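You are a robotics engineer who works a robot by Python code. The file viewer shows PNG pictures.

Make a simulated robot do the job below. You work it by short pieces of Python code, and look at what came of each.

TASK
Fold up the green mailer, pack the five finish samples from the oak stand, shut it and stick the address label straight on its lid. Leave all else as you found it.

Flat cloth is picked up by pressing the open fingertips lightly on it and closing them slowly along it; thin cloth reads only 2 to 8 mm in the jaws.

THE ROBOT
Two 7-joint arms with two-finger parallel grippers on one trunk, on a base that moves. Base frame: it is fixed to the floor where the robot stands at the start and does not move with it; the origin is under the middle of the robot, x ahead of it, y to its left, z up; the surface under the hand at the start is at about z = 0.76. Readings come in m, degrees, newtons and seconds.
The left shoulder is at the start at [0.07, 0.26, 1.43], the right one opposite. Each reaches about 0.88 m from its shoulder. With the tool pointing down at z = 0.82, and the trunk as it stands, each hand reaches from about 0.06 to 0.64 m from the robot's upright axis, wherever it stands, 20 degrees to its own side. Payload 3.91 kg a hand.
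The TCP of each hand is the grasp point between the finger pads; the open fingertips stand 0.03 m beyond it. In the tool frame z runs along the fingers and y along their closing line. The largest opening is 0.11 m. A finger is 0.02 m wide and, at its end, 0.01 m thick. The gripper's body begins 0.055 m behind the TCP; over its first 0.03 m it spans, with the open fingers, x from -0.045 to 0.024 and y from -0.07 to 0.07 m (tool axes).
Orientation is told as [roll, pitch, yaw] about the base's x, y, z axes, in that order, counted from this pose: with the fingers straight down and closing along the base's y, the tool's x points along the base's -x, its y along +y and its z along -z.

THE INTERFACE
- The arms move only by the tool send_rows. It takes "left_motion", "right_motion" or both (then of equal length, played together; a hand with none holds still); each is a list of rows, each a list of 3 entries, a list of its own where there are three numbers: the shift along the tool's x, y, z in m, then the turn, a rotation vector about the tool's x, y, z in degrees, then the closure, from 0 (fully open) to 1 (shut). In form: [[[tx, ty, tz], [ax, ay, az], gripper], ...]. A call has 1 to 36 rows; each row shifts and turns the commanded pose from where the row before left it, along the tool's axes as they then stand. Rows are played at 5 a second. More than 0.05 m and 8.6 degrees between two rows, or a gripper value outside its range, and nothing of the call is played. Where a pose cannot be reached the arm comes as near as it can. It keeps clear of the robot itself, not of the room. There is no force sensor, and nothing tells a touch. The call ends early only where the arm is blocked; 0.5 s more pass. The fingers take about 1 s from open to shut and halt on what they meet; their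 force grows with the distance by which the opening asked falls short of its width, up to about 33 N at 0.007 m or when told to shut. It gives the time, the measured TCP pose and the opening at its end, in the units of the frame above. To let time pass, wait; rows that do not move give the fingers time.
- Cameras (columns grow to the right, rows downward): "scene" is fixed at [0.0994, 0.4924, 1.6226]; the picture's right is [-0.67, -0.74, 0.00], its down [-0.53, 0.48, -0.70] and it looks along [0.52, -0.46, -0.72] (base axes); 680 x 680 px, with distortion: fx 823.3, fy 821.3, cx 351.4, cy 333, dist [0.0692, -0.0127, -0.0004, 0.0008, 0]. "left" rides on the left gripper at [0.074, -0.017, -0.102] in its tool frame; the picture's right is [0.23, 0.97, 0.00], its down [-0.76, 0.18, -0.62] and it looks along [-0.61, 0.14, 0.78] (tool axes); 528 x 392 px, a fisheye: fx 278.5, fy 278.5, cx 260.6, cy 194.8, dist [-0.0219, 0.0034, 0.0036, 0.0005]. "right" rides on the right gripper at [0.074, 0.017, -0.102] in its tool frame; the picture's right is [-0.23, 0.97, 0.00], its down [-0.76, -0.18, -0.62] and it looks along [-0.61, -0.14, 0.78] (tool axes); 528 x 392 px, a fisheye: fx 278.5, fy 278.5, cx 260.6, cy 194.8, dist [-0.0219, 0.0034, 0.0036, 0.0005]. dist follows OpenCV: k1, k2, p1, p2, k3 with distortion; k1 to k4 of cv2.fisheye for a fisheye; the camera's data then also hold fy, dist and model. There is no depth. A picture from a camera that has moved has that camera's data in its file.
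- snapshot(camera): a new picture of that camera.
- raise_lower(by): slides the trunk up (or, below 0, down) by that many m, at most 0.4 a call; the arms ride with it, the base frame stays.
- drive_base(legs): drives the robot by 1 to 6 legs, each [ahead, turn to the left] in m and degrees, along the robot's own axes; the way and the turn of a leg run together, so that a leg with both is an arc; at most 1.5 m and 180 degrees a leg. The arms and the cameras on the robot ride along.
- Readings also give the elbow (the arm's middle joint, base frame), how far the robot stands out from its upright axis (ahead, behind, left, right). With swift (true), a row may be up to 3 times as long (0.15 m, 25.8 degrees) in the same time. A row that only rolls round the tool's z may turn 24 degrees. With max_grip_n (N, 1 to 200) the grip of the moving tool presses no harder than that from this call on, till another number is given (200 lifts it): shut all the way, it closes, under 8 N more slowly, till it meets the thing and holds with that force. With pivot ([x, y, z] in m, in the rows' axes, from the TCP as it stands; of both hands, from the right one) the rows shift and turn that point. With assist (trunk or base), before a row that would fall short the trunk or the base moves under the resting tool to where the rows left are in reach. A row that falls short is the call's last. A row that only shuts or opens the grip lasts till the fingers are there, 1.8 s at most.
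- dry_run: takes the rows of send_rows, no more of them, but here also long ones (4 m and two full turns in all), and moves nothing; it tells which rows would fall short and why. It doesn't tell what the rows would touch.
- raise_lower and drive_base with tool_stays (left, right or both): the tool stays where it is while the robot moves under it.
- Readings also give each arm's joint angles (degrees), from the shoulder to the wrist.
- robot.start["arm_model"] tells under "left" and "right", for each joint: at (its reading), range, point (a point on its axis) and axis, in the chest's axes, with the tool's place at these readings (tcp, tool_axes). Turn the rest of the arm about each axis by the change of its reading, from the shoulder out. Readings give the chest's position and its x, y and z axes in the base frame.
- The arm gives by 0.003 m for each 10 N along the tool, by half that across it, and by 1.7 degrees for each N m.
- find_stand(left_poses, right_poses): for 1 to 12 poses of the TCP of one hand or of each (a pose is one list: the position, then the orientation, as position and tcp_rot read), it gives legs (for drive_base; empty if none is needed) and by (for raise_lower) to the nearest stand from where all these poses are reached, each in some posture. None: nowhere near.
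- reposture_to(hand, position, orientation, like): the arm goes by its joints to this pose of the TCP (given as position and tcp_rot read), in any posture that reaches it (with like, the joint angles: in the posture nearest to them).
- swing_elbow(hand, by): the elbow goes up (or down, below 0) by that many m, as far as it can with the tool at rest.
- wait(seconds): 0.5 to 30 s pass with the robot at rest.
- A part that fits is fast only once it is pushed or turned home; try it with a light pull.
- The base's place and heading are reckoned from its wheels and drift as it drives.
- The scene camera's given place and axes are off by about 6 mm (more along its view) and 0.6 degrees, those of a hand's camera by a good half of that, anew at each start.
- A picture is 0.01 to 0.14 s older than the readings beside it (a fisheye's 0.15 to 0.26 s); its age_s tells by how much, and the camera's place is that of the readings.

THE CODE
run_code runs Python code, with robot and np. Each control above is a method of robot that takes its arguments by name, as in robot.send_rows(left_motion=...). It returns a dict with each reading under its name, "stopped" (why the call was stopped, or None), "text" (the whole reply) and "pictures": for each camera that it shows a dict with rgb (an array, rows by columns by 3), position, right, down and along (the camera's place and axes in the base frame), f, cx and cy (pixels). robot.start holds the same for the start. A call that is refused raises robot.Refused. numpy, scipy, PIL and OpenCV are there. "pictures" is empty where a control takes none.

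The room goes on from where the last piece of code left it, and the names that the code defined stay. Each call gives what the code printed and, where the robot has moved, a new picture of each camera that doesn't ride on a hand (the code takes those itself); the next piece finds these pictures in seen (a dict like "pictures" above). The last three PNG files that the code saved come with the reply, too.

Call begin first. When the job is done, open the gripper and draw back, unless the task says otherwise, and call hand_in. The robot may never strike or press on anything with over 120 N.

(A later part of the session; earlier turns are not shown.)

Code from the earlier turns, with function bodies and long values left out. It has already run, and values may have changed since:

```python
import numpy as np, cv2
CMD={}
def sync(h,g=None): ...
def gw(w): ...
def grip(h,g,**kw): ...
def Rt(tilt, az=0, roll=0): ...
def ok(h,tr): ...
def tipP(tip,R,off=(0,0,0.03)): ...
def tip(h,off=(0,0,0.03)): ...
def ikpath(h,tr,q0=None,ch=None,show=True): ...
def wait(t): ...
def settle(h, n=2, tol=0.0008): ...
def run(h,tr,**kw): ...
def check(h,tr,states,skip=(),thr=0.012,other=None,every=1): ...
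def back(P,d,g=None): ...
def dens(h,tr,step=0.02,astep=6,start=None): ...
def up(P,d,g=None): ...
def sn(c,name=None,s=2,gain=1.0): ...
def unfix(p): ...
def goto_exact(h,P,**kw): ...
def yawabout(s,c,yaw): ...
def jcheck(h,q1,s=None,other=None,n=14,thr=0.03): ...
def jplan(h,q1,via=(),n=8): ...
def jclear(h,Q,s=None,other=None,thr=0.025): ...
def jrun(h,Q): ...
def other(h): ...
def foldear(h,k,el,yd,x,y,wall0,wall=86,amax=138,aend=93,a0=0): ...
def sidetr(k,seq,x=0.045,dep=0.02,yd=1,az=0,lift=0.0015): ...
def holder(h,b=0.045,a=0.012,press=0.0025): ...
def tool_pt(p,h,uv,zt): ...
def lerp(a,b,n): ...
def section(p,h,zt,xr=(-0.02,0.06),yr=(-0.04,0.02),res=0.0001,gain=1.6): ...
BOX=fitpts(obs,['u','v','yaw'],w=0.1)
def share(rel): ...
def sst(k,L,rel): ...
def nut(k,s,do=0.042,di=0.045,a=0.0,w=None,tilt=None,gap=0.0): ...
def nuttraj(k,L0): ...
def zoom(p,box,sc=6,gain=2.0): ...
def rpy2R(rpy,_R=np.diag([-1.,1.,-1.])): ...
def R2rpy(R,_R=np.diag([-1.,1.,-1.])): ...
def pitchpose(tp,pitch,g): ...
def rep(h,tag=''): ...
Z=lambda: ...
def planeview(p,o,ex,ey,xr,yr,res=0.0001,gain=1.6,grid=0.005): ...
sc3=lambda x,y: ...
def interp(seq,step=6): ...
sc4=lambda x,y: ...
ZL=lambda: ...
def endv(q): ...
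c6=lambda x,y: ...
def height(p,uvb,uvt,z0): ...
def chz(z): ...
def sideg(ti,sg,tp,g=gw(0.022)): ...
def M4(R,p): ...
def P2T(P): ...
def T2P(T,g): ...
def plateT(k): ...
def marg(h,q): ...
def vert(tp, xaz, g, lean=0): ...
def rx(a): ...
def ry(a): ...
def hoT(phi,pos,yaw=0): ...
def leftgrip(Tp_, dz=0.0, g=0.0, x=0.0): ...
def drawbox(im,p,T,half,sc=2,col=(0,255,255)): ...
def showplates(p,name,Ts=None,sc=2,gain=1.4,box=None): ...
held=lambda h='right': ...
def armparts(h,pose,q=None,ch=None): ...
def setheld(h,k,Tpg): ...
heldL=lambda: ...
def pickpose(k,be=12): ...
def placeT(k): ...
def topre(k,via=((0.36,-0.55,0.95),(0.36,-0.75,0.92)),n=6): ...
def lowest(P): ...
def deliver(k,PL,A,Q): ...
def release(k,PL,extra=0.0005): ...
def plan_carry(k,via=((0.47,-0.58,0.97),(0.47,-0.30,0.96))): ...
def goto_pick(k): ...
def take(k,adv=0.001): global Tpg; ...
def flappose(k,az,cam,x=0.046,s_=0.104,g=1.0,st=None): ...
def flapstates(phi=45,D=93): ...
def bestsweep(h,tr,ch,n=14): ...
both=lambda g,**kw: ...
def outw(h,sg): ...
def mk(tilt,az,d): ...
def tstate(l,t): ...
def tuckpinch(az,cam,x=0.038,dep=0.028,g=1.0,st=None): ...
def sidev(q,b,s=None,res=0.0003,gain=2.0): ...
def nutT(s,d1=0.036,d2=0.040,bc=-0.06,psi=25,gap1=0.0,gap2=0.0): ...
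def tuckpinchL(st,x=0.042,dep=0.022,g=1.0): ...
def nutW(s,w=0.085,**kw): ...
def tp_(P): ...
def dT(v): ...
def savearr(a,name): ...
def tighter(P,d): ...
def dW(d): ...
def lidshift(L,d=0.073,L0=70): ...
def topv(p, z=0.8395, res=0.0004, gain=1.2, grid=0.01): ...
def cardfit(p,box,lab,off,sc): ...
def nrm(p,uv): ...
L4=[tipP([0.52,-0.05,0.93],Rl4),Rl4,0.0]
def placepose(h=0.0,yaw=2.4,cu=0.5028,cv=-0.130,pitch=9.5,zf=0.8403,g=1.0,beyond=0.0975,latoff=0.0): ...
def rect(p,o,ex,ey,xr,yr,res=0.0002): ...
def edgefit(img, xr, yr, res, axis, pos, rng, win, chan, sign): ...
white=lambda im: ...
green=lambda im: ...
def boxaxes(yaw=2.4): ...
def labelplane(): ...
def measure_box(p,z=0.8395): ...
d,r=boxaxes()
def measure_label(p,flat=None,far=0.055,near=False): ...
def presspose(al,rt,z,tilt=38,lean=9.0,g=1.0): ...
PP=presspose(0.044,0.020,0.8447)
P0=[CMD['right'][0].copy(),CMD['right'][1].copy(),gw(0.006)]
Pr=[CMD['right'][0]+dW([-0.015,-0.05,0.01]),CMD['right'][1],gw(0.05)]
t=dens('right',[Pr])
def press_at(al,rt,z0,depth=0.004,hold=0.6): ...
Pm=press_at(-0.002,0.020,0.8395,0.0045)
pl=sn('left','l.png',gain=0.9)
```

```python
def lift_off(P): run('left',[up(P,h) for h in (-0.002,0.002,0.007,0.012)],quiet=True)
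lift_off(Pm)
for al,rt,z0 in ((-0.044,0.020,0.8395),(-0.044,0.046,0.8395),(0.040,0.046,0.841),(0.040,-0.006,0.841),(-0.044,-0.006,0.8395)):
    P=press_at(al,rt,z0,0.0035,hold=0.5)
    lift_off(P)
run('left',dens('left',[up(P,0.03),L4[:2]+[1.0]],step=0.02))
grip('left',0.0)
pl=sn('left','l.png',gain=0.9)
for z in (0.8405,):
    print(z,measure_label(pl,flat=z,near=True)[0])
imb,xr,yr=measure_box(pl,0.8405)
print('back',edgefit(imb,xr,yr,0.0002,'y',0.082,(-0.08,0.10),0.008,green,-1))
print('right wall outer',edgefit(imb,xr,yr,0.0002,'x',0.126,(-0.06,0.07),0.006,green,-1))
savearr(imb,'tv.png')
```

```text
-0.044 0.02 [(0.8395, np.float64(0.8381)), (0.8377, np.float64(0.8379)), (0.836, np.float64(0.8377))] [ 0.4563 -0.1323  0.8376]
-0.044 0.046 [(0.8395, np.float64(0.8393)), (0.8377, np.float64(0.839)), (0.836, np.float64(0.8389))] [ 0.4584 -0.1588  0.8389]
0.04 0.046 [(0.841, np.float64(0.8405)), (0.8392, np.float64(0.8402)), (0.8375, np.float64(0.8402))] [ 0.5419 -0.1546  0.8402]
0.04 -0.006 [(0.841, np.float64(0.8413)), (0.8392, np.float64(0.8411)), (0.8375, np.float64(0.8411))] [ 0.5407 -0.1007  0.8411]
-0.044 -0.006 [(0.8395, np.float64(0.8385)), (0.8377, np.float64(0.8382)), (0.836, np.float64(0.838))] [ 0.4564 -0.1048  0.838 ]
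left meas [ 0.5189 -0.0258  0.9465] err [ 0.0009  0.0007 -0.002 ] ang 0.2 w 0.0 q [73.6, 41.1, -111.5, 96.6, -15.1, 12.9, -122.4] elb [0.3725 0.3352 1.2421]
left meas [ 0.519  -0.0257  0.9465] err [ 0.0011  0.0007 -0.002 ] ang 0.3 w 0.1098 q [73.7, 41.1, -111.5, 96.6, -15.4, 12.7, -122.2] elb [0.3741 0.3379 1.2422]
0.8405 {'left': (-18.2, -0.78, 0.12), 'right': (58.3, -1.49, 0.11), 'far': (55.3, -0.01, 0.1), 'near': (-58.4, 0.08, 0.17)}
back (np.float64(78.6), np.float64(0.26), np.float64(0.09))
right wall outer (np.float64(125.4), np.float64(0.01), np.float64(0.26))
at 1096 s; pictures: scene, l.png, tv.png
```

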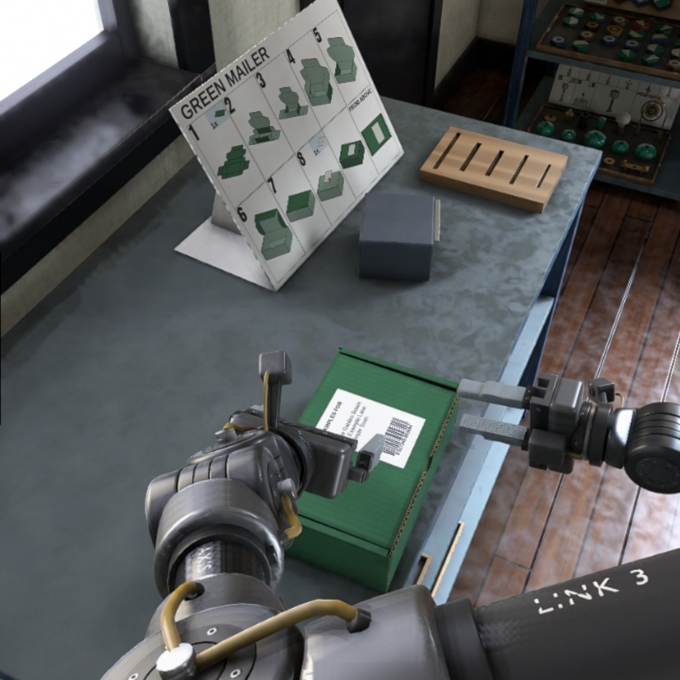

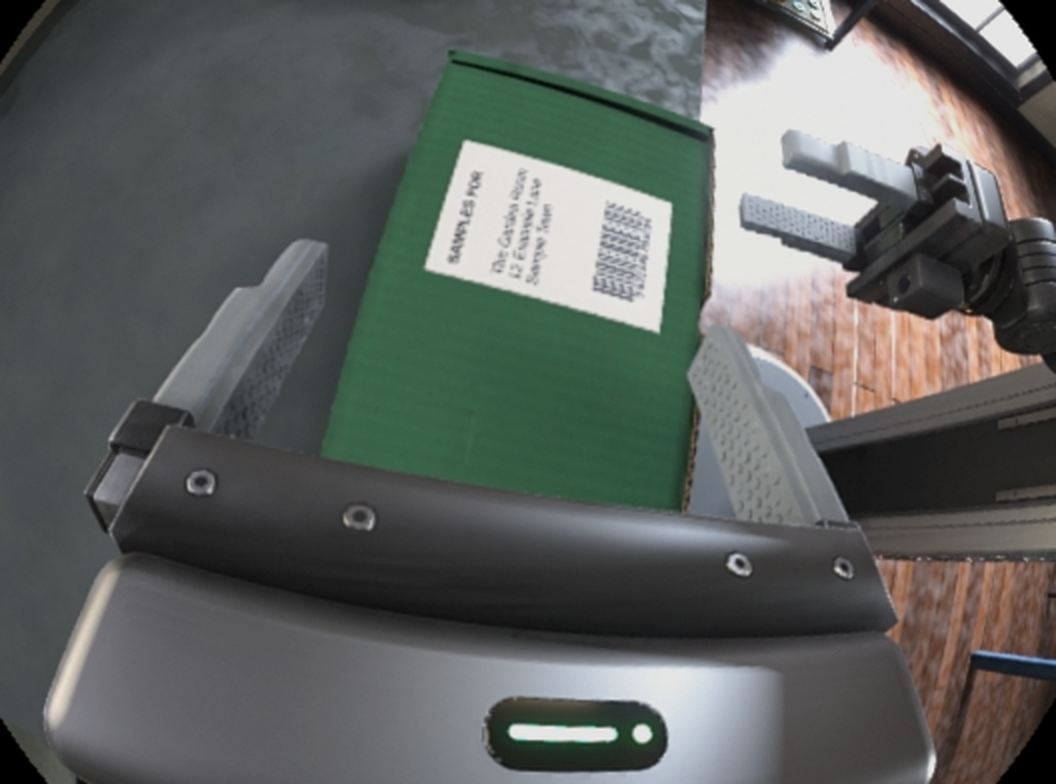

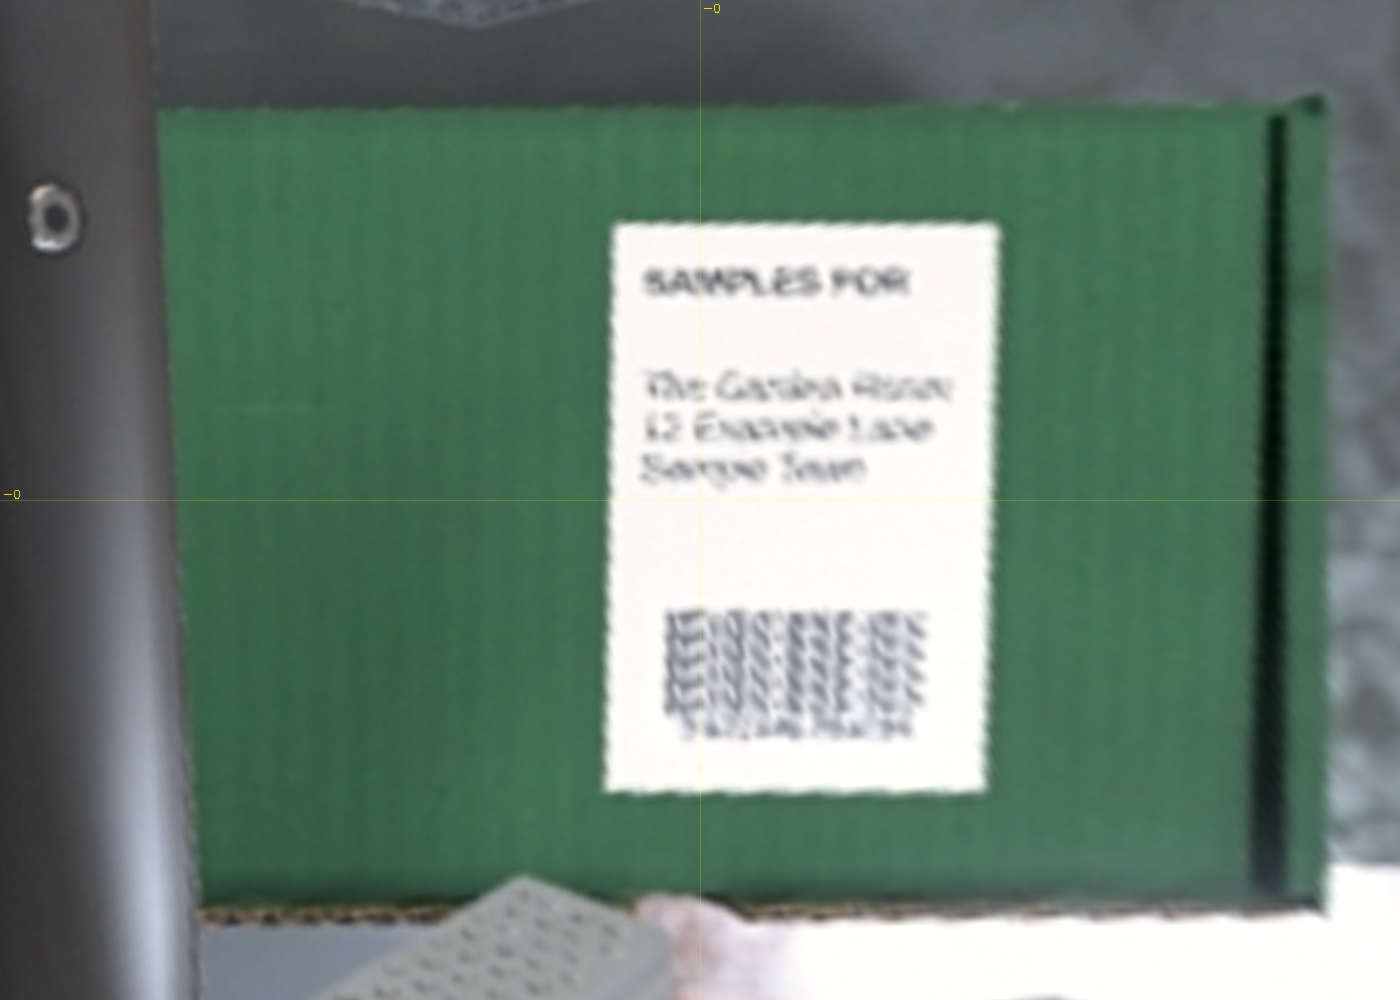

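```python
grip('left',1.0,max_grip_n=20)
Pt=presspose(-0.008,0.020,0.8405,lean=0.0)
run('left',dens('left',[up(Pt,0.04),up(Pt,0.006)],step=0.02))
run('left',[up(Pt,0.002),up(Pt,0.0),up(Pt,-0.0018),up(Pt,-0.0018)],quiet=True)
print(np.round(tip('left',(-0.01,0,0.03)),4))
pa=sn('left')
seq=[[Pt[0]+dW(x*d)+np.array([0,0,-0.0018]),Pt[1],1.0] for x in (0.002,0.004,0.006,0.008,0.010,0.012,0.012)]
run('left',seq,quiet=True)
print(np.round(tip('left',(-0.01,0,0.03)),4))
pb=sn('left')
run('left',[up(seq[-1],h) for h in (0.003,0.008,0.015)],quiet=True)
savearr(np.concatenate([zoom(pa,(100,0,420,280),sc=3,gain=0.9),zoom(pb,(100,0,420,280),sc=3,gain=0.9)],1),'z.png')
run('left',dens('left',[up(seq[-1],0.04),L4[:2]+[1.0]],step=0.02))
grip('left',0.0)
pl=sn('left')
print(measure_label(pl,flat=0.8405,near=True)[0])
imb,xr,yr=measure_box(pl,0.8405)
print('back',edgefit(imb,xr,yr,0.0002,'y',0.083,(-0.08,0.10),0.012,green,-1))
print('right wall outer',edgefit(imb,xr,yr,0.0002,'x',0.126,(-0.06,0.07),0.006,green,-1))
savearr(imb,'tv.png')
```

```text
left meas [ 0.5191 -0.0255  0.9466] err [ 0.0012  0.001  -0.0019] ang 0.2 w 0.0001 q [73.7, 41.1, -111.4, 96.5, -15.4, 12.9, -122.2] elb [0.3701 0.3361 1.2414]
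left meas [ 0.4946 -0.1193  0.8754] err [ 0.0002  0.0004 -0.0009] ang 0.4 w 0.0001 q [72.0, 22.6, -115.1, 90.7, -23.0, -1.8, -116.2] elb [0.4179 0.2322 1.2122]
[ 0.4932 -0.1298  0.8389]
[ 0.5021 -0.1309  0.8401]
left meas [ 0.5158 -0.0268  0.9431] err [-0.0021 -0.0003 -0.0054] ang 0.2 w 0.0001 q [73.5, 41.2, -111.9, 96.8, -14.7, 12.7, -122.1] elb [0.3732 0.34   1.2402]
left meas [ 0.5167 -0.0267  0.9429] err [-0.0012 -0.0003 -0.0056] ang 0.2 w 0.1098 q [73.5, 41.2, -111.9, 96.7, -14.7, 12.8, -122.1] elb [0.3732 0.34   1.2402]
{'left': (-17.7, -0.85, 0.11), 'right': (58.7, -1.51, 0.1), 'far': (58.9, -0.08, 0.09), 'near': (-54.8, -0.05, 0.12)}
back (np.float64(82.0), np.float64(0.08), np.float64(0.08))
right wall outer (np.float64(125.8), np.float64(0.11), np.float64(0.21))
at 1110 s; pictures: scene, z.png, tv.png
```

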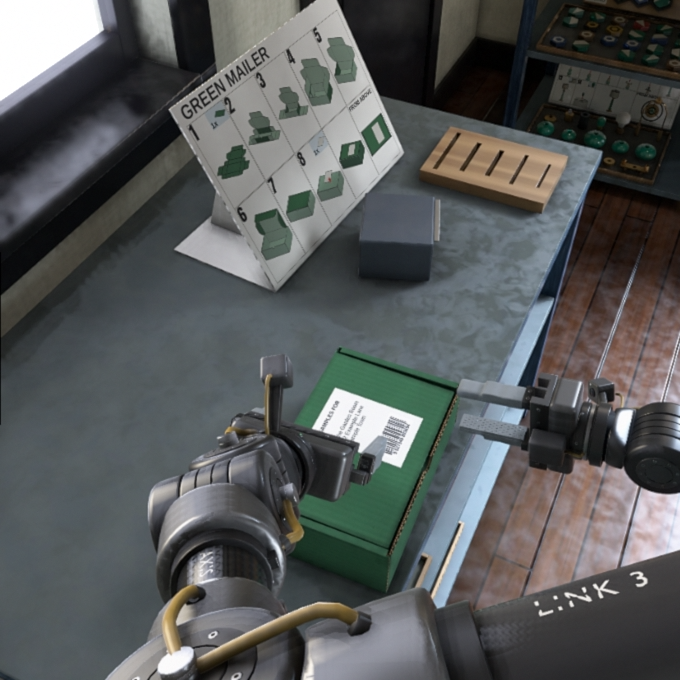

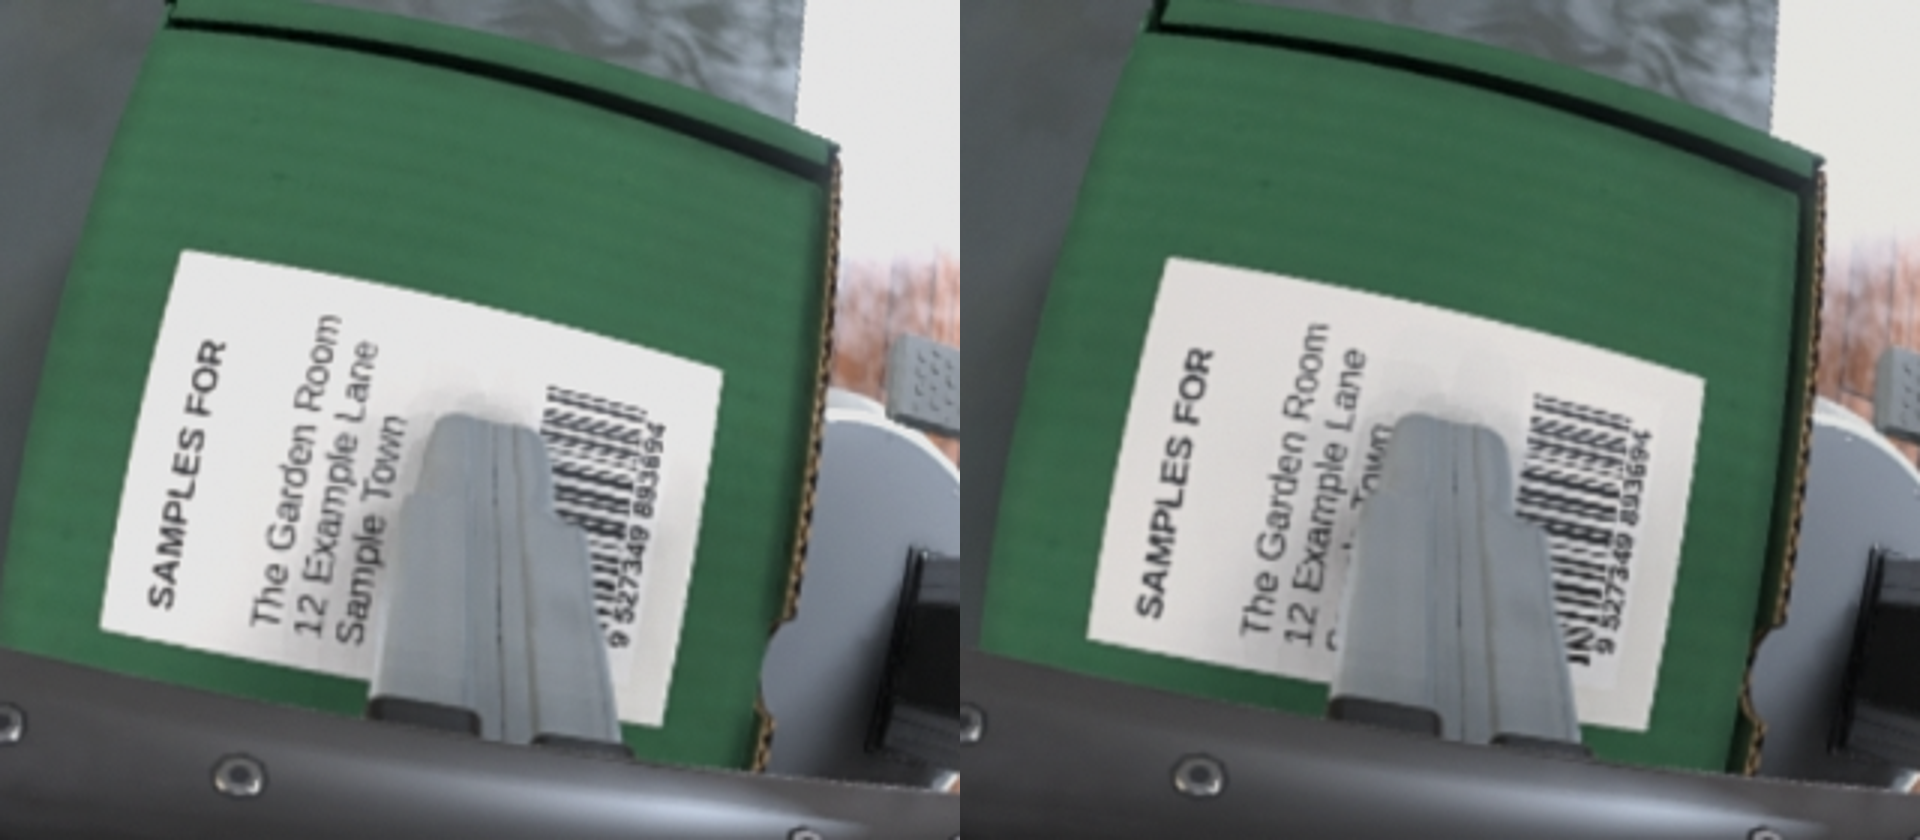

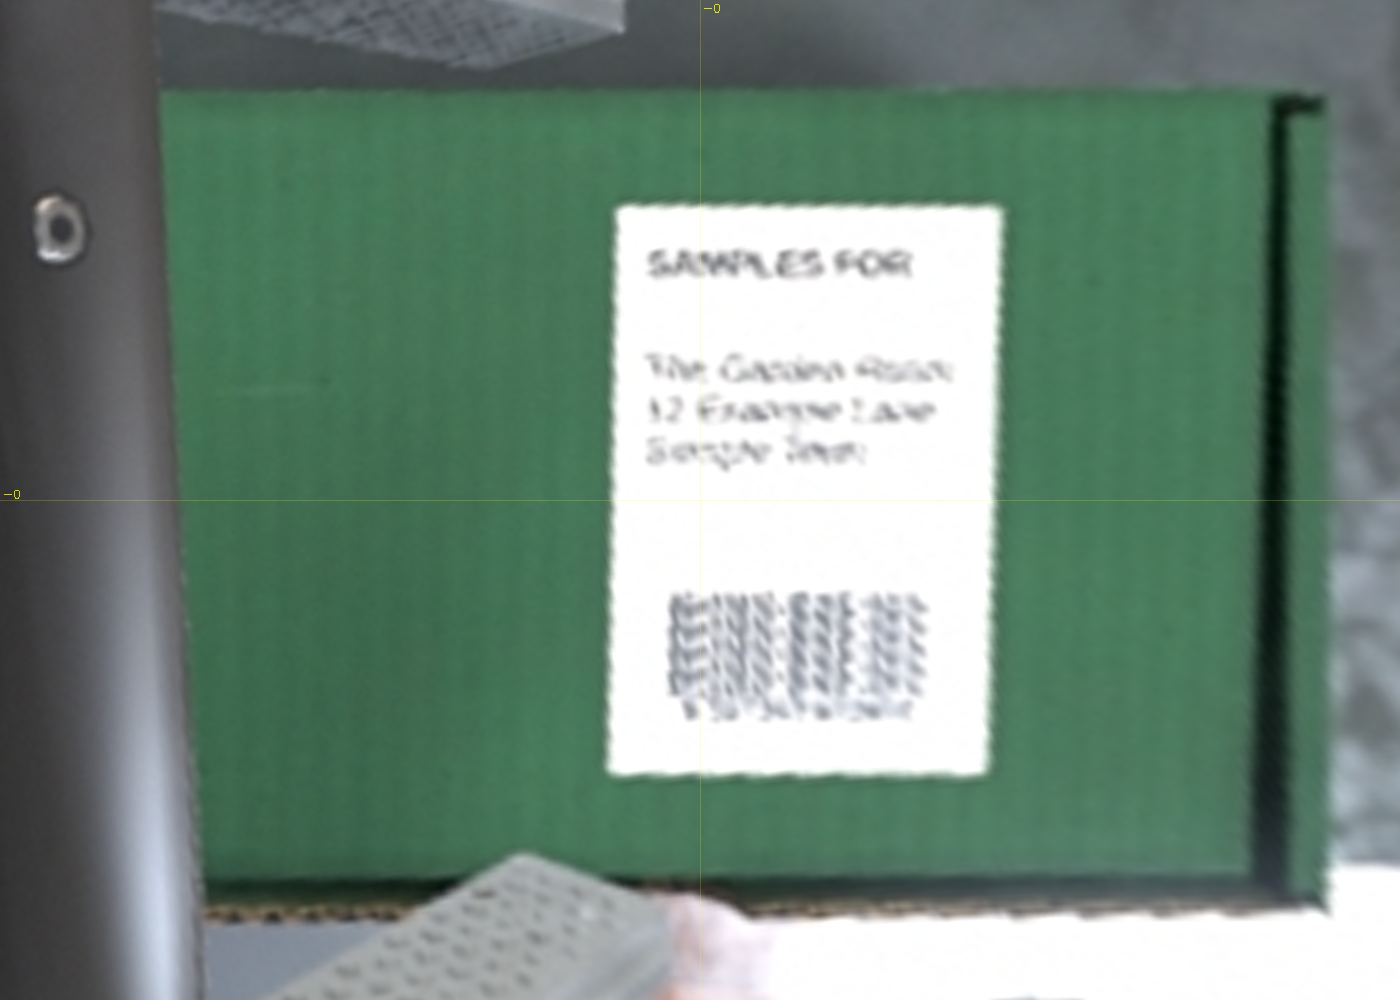

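```python
sync('left')
grip('left',1.0,max_grip_n=20)
Pt=presspose(0.012,0.010,0.8405,lean=0.0)
run('left',dens('left',[up(Pt,0.04),up(Pt,0.008)],step=0.02))
print(np.round(tip('left',(-0.01,0,0.03)),4))
for h in (0.004,0.002,0.0,-0.002):
    run('left',[up(Pt,h)]*2,quiet=True); print(h,np.round(tip('left',(-0.01,0,0.03)),4))
pa=sn('left')
seq=[[Pt[0]+dW(-x*d)+np.array([0,0,-0.002]),Pt[1],1.0] for x in (0.002,0.004,0.006,0.008,0.008)]
run('left',seq,quiet=True)
print(np.round(tip('left',(-0.01,0,0.03)),4))
pb=sn('left')
savearr(np.concatenate([zoom(pa,(120,0,440,280),sc=3,gain=0.9),zoom(pb,(120,0,440,280),sc=3,gain=0.9)],1),'z.png')
```

```text
left meas [ 0.5164 -0.0271  0.9426] err [-0.0004 -0.0004 -0.0003] ang 0.3 w 0.0 q [73.4, 41.2, -111.8, 96.9, -14.7, 12.4, -122.3] elb [0.3699 0.3386 1.2392]
left meas [ 0.5161 -0.1064  0.8818] err [0.0022 0.0025 0.0035] ang 0.5 w 0.0 q [72.7, 23.4, -114.1, 87.7, -24.0, 2.2, -117.6] elb [0.4178 0.2335 1.2188]
[ 0.5166 -0.1169  0.852 ]
0.004 [ 0.5143 -0.1174  0.8473]
0.002 [ 0.5146 -0.1193  0.8451]
0.0 [ 0.5152 -0.1181  0.8428]
-0.002 [ 0.5156 -0.1193  0.8409]
[ 0.5063 -0.1185  0.8406]
at 1119 s; pictures: scene, z.png
```

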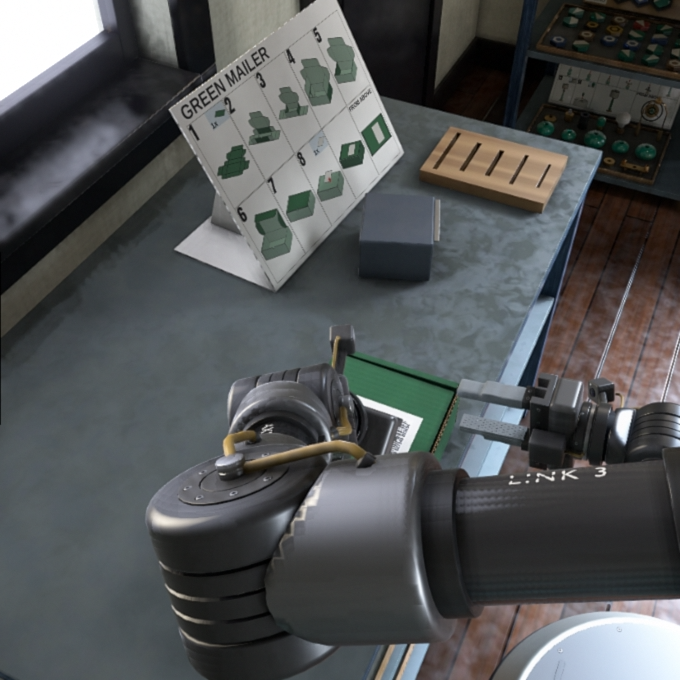

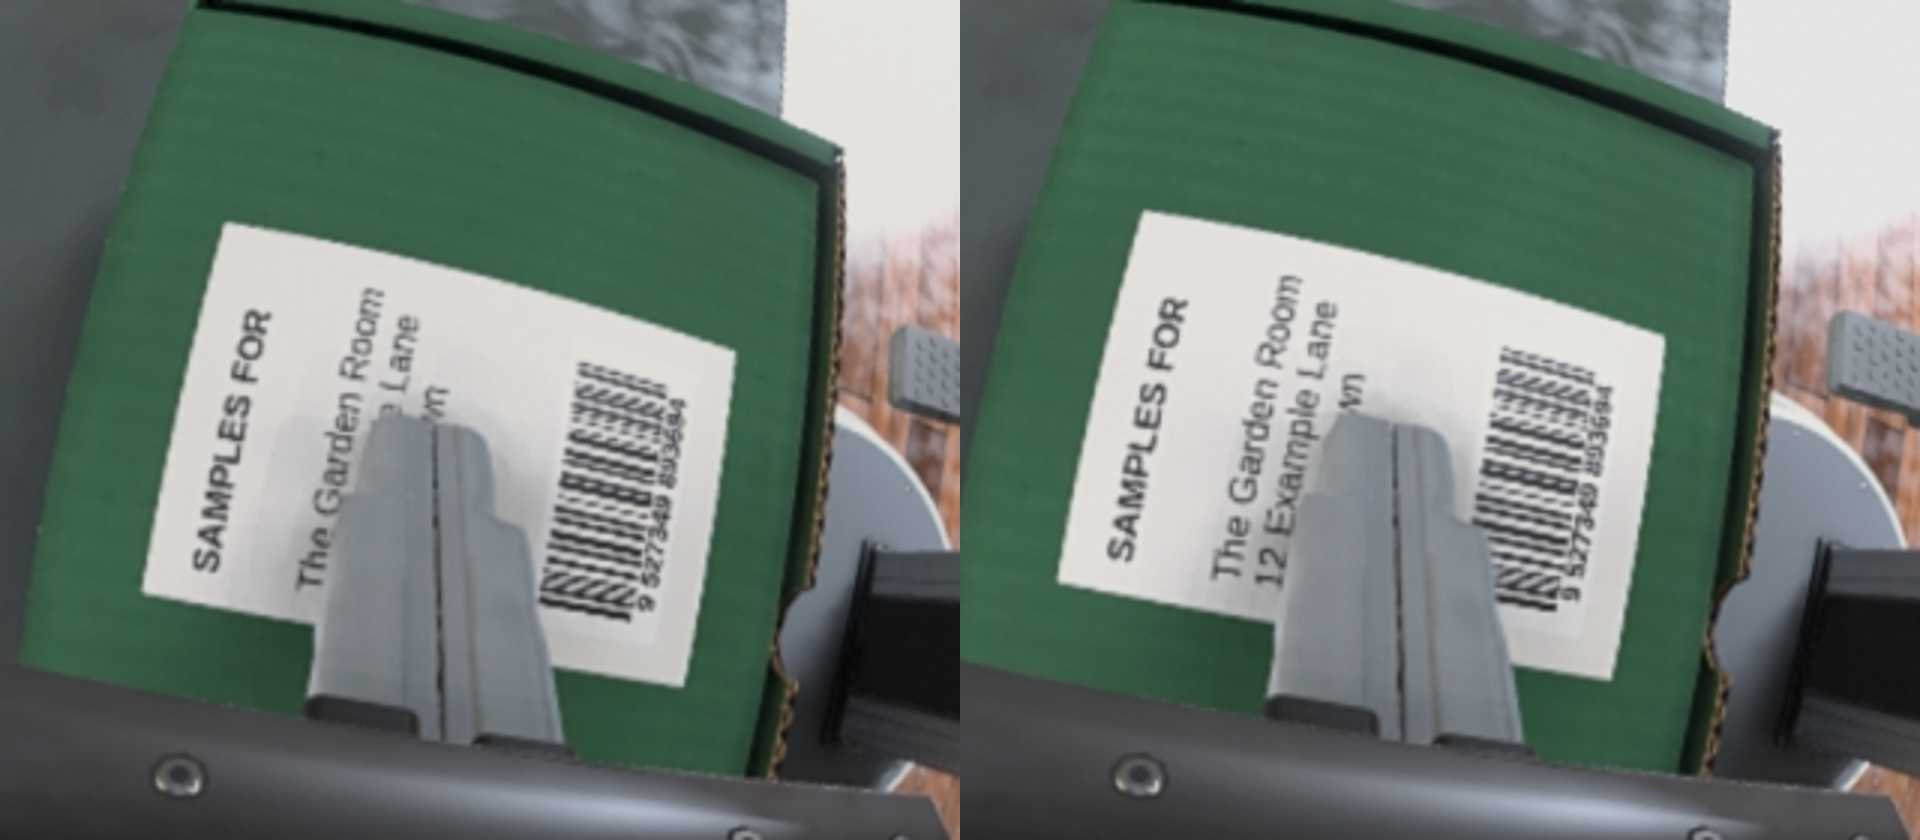

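```python
Pq=seq[-1]
run('left',[up(Pq,-0.0013),up(Pq,-0.0025),up(Pq,-0.0025)],quiet=True); print(np.round(tip('left',(-0.01,0,0.03)),4))
pa=sn('left')
seq=[[Pq[0]+dW(-x*d)+np.array([0,0,-0.0025]),Pq[1],1.0] for x in (0.002,0.004,0.0055,0.007,0.007)]
run('left',seq,quiet=True)
print(np.round(tip('left',(-0.01,0,0.03)),4))
pb=sn('left')
savearr(np.concatenate([zoom(pa,(120,0,440,280),sc=3,gain=0.9),zoom(pb,(120,0,440,280),sc=3,gain=0.9)],1),'z.png')
```

```text
[ 0.5058 -0.1194  0.8401]
[ 0.5012 -0.1201  0.8395]
at 1121 s; pictures: scene, z.png
```

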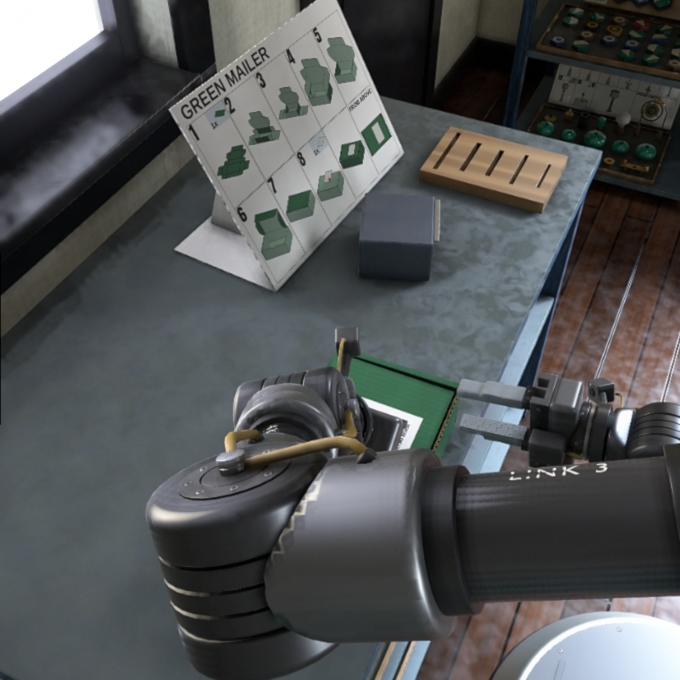

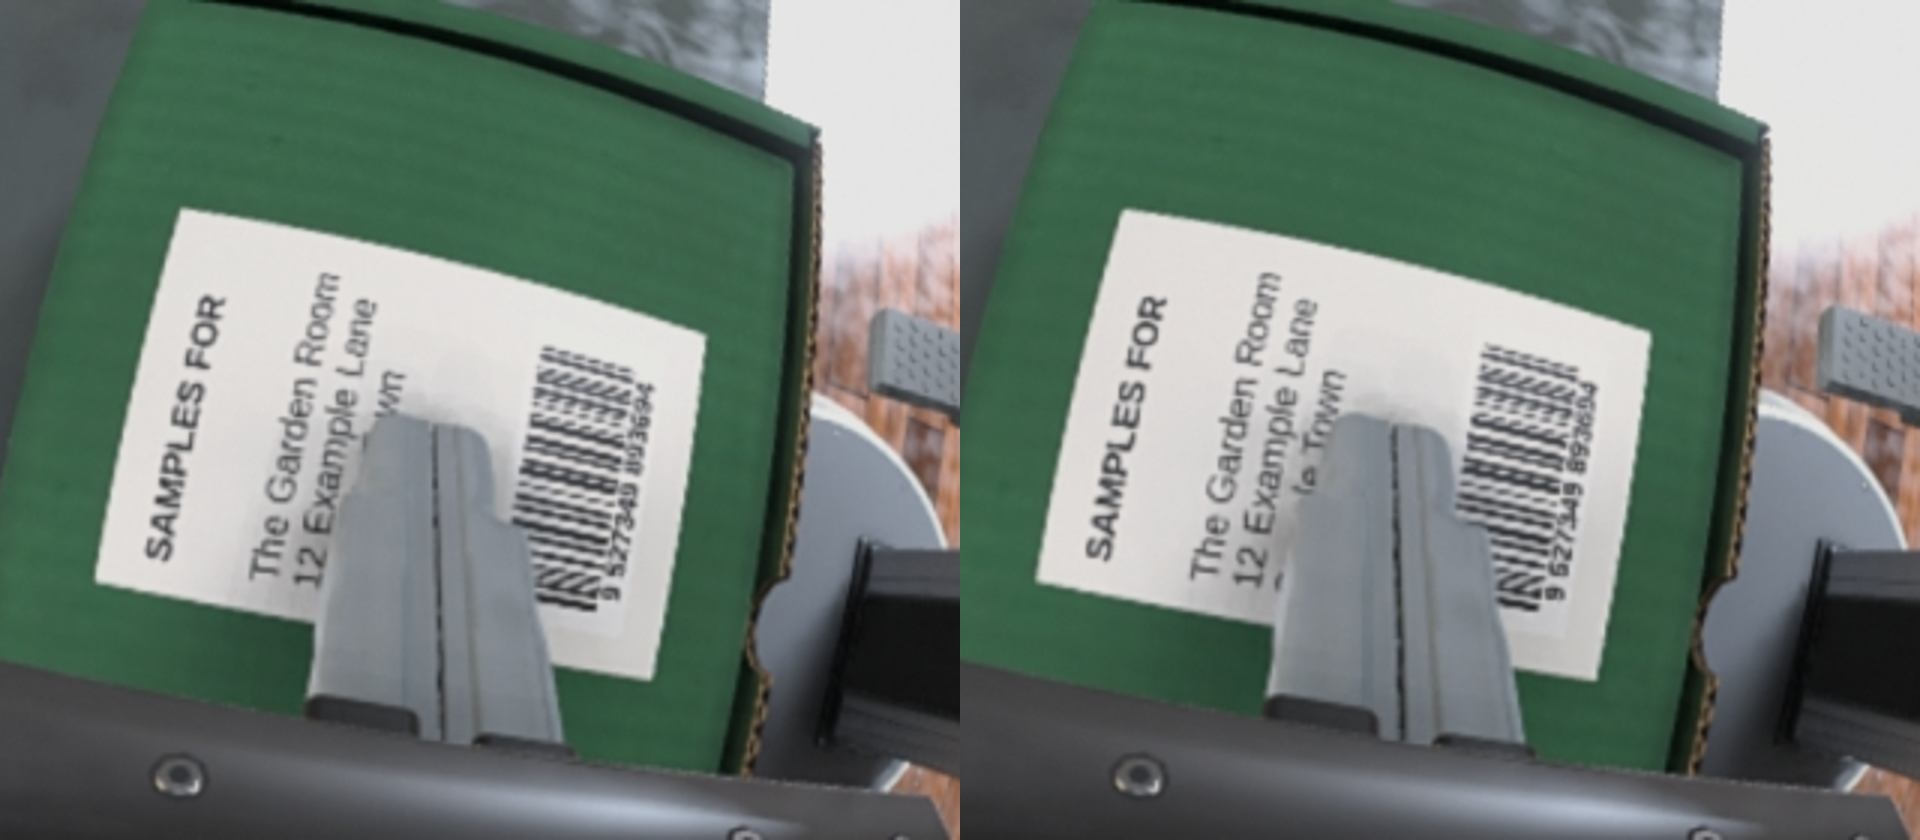

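```python
Pq=seq[-1]
run('left',[up(Pq,h) for h in (0.003,0.008,0.015,0.025)])
settle('left')
Rr=Rt(88,2.4,90)
def brace(al): return [tipP(np.array([0.502,-0.110,0.812])+al*d+0.035*r,Rr),Rr,1.0]
Pr0=CMD['right']
tR=dens('right',[[brace(-0.10)[0]+np.array([0,0,0.06]),Rr,1.0],brace(-0.10),brace(-0.089)],step=0.015)
ikpath('right',tR+[brace(-0.083)]); print(ok('right',tR+[brace(-0.083)])); check('right',tR,[BOX]*len(tR),thr=0.02,other=other('right'))
def pusher(al,z=0.826): return presspose(al+0.010,0.035,z,lean=0.0)
tL=dens('left',[pusher(0.092,0.868),pusher(0.092)],step=0.015)
ikpath('left',tL); print(ok('left',tL)); check('left',tL,[BOX]*len(tL),thr=0.02,other=other('left'))
```

```text
left meas [ 0.4986 -0.1082  0.8932] err [-0.0004  0.0013  0.0024] ang 0.4 w 0.0 q [73.9, 24.6, -114.9, 92.8, -23.7, -0.9, -115.7] elb [0.4187 0.2422 1.2278]
left left over [1.  0.4 0.3]
0 True [-14.   0. -59.  92.  56.   6. -92.] [ 0.   -0.38  0.97]
1 True [-14.  -1. -59.  88.  56.  10. -90.] [ 0.   -0.37  0.97]
2 True [-13.  -3. -59.  84.  57.  14. -89.] [ 0.   -0.36  0.97]
3 True [-13.  -4. -59.  81.  57.  16. -87.] [ 0.01 -0.35  0.97]
4 True [-13.  -5. -58.  78.  56.  18. -85.] [ 0.01 -0.35  0.97]
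5 True [-13.  -5. -57.  74.  56.  19. -83.] [ 0.01 -0.35  0.97]
6 True [-12.  -6. -56.  71.  56.  21. -81.] [ 0.01 -0.34  0.97]
7 True [-12.  -7. -55.  67.  56.  23. -79.] [ 0.02 -0.33  0.97]
8 True [-11.  -8. -54.  66.  55.  23. -79.] [ 0.03 -0.33  0.97]
9 True [-10.  -8. -54.  66.  55.  23. -79.] [ 0.03 -0.33  0.97]
True
check right 9 {('f+', 'F'): (5, 8), ('f+', 'tuck'): (10, 8), ('f-', 'F'): (5, 8), ('f-', 'tuck'): (10, 8)}
0 True [  74.   23. -115.   89.  -24.    1. -116.] [0.42 0.23 1.23]
1 True [  74.   22. -114.   86.  -24.    4. -116.] [0.43 0.23 1.23]
2 True [  74.   21. -114.   83.  -24.    6. -116.] [0.43 0.22 1.23]
3 True [  75.   20. -114.   80.  -25.    8. -117.] [0.43 0.21 1.23]
4 True [  75.   18. -114.   76.  -25.   10. -117.] [0.43 0.2  1.23]
5 True [  75.   17. -114.   73.  -26.   13. -117.] [0.44 0.19 1.23]
6 True [  75.   15. -114.   69.  -26.   15. -118.] [0.44 0.18 1.23]
7 True [  75.   13. -114.   65.  -26.   18. -118.] [0.44 0.17 1.23]
8 True [  74.   12. -115.   63.  -25.   19. -119.] [0.44 0.16 1.22]
9 True [  72.   12. -115.   60.  -24.   19. -120.] [0.44 0.16 1.21]
10 True [  71.   10. -116.   57.  -24.   21. -121.] [0.43 0.15 1.2 ]
True
check left 11 {('f+', 'lid'): (7, 10), ('f-', 'lid'): (16, 0), ('f+', 'B'): (8, 9), ('f-', 'B'): (18, 9)}
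at 1123 s; pictures: scene
```

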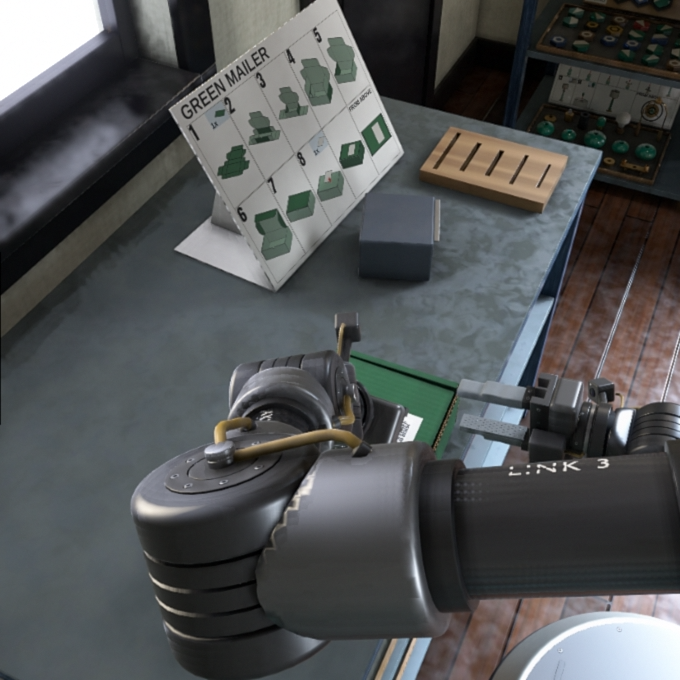

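```python
run('right',tR); run('left',tL)
c0=np.array([0.502,-0.110,0])
for al in (-0.086,-0.0835):
    run('right',[brace(al)]*2,quiet=True); print('right',al,round((tip('right')-c0)@d,4))
print('left',round((tip('left')-c0)@d-0.01,4),np.round(tip('left',(-0.01,0,0.03)),4))
pl=sn('left','l.png',gain=1.0); pr=sn('right','r.png',gain=1.8)
```

```text
right meas [ 0.385  -0.151   0.8127] err [ 0.0004 -0.0011 -0.0003] ang 0.3 w 0.0 q [-10.0, -7.4, -55.8, 65.6, 57.3, 22.1, -77.4] elb [ 0.0297 -0.3334  0.969 ]
left meas [ 0.6053 -0.1274  0.8585] err [0.0004 0.0027 0.0027] ang 0.5 w 0.0 q [71.4, 11.0, -115.4, 58.0, -24.3, 20.4, -121.1] elb [0.436  0.1528 1.2027]
right -0.086 -0.0862
right -0.0835 -0.0841
left 0.0923 [ 0.6056 -0.1378  0.8289]
at 1129 s; pictures: scene, l.png, r.png
```

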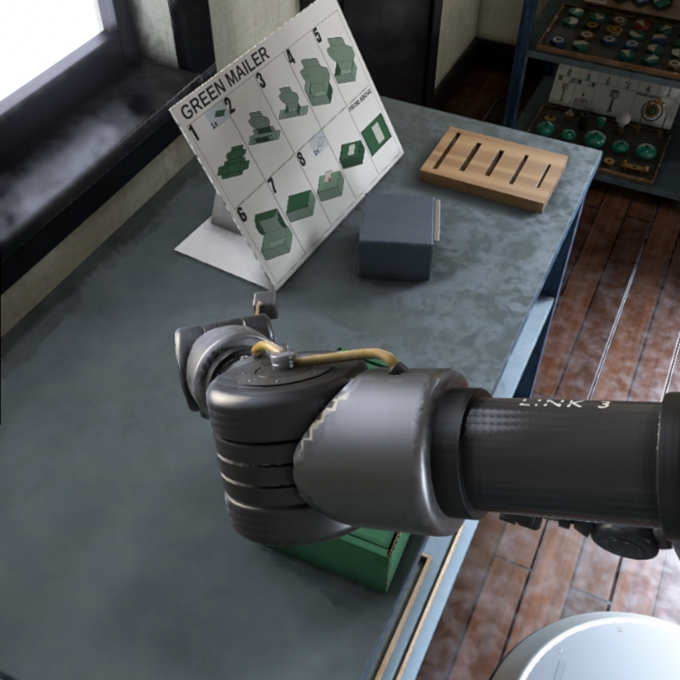

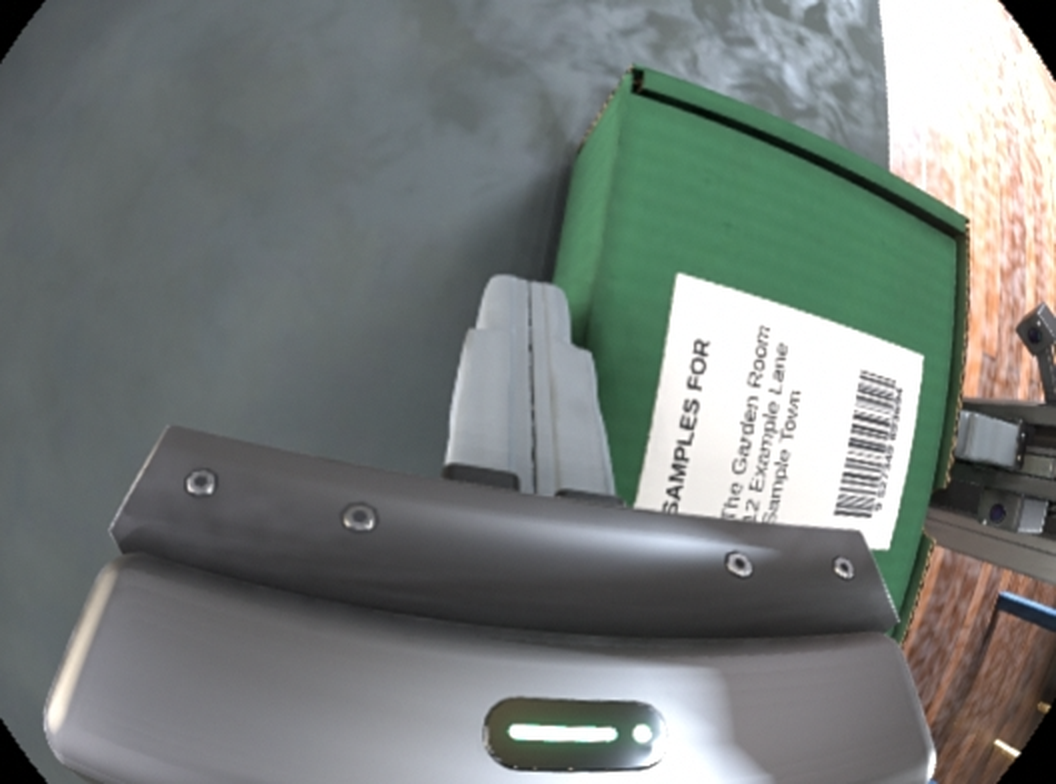

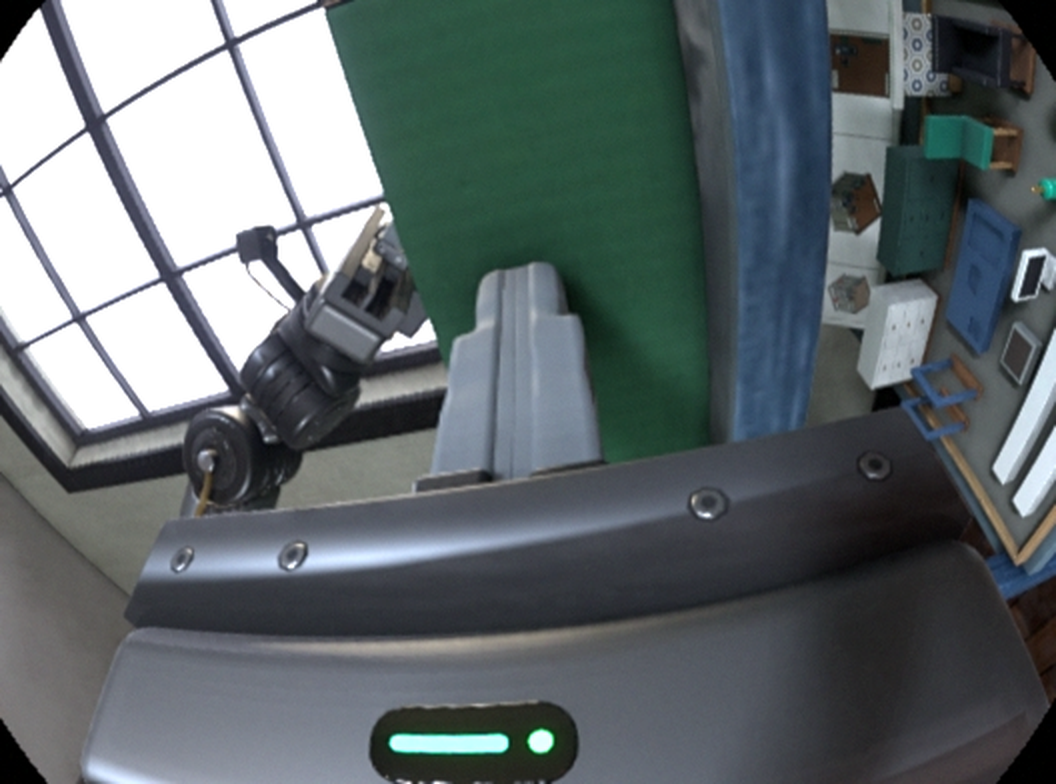

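```python
def topz(p): return planeview(p,np.array([0.502,-0.110,0.8395]),r,d,(0.03,0.135),(-0.095,0.095),res=0.00025,gain=1.3,grid=10.0)
ims=[topz(pl)]
for al in (0.086,0.083,0.081,0.079):
    run('left',[pusher(al,0.824)]*2,quiet=True)
    print(al,'left',round((tip('left')-c0)@d-0.01,4),'right',round((tip('right')-c0)@d,4))
    if al<0.085: pl=sn('left'); ims.append(topz(pl))
savearr(np.concatenate(ims,1),'tv.png')
```

```text
0.086 left 0.0865 right -0.0843
0.083 left 0.0825 right -0.0841
0.081 left 0.0817 right -0.0846
0.079 left 0.0817 right -0.0832
at 1131 s; pictures: scene, tv.png
```

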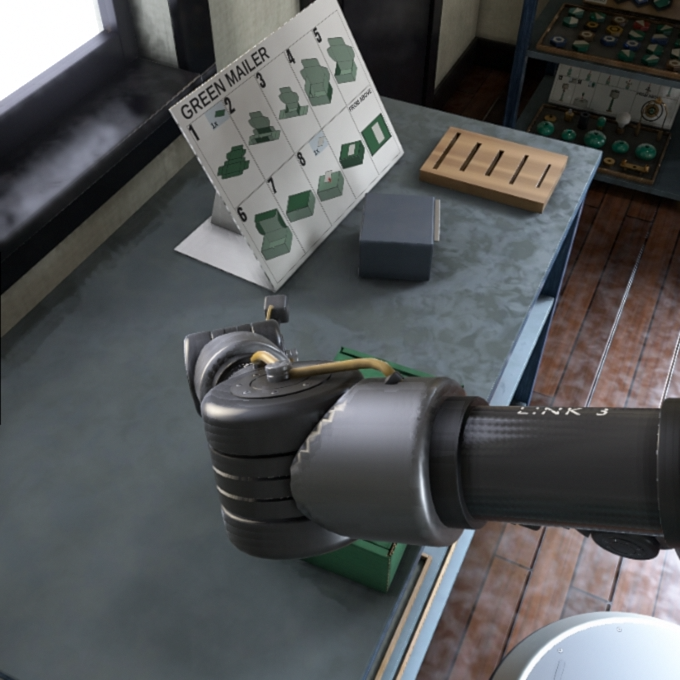

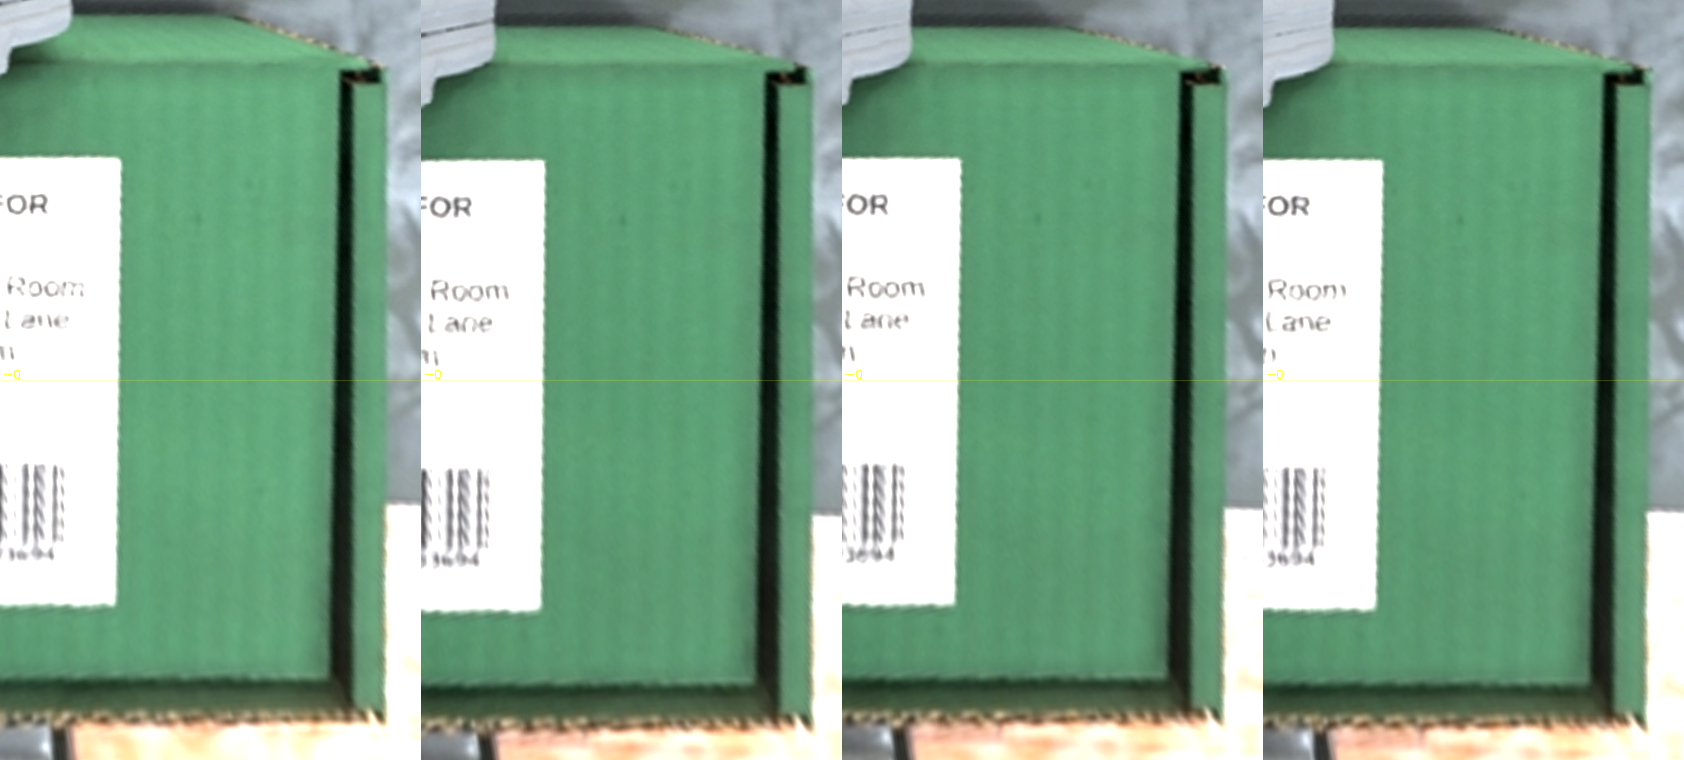

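```python
ims=[]
for al in (0.077,0.0755,0.074):
    run('left',[pusher(al,0.824)]*2,quiet=True)
    la=(tip('left')-c0)@d-0.01
    print(al,'left',round(la,4),'right',round((tip('right')-c0)@d,4))
    pl=sn('left'); ims.append(topz(pl))
    if la-al>0.0055 or la<0.0785: break
savearr(np.concatenate(ims,1),'tv.png')
```

```text
0.077 left 0.0787 right -0.0832
0.0755 left 0.0777 right -0.0848
at 1132 s; pictures: scene, tv.png
```

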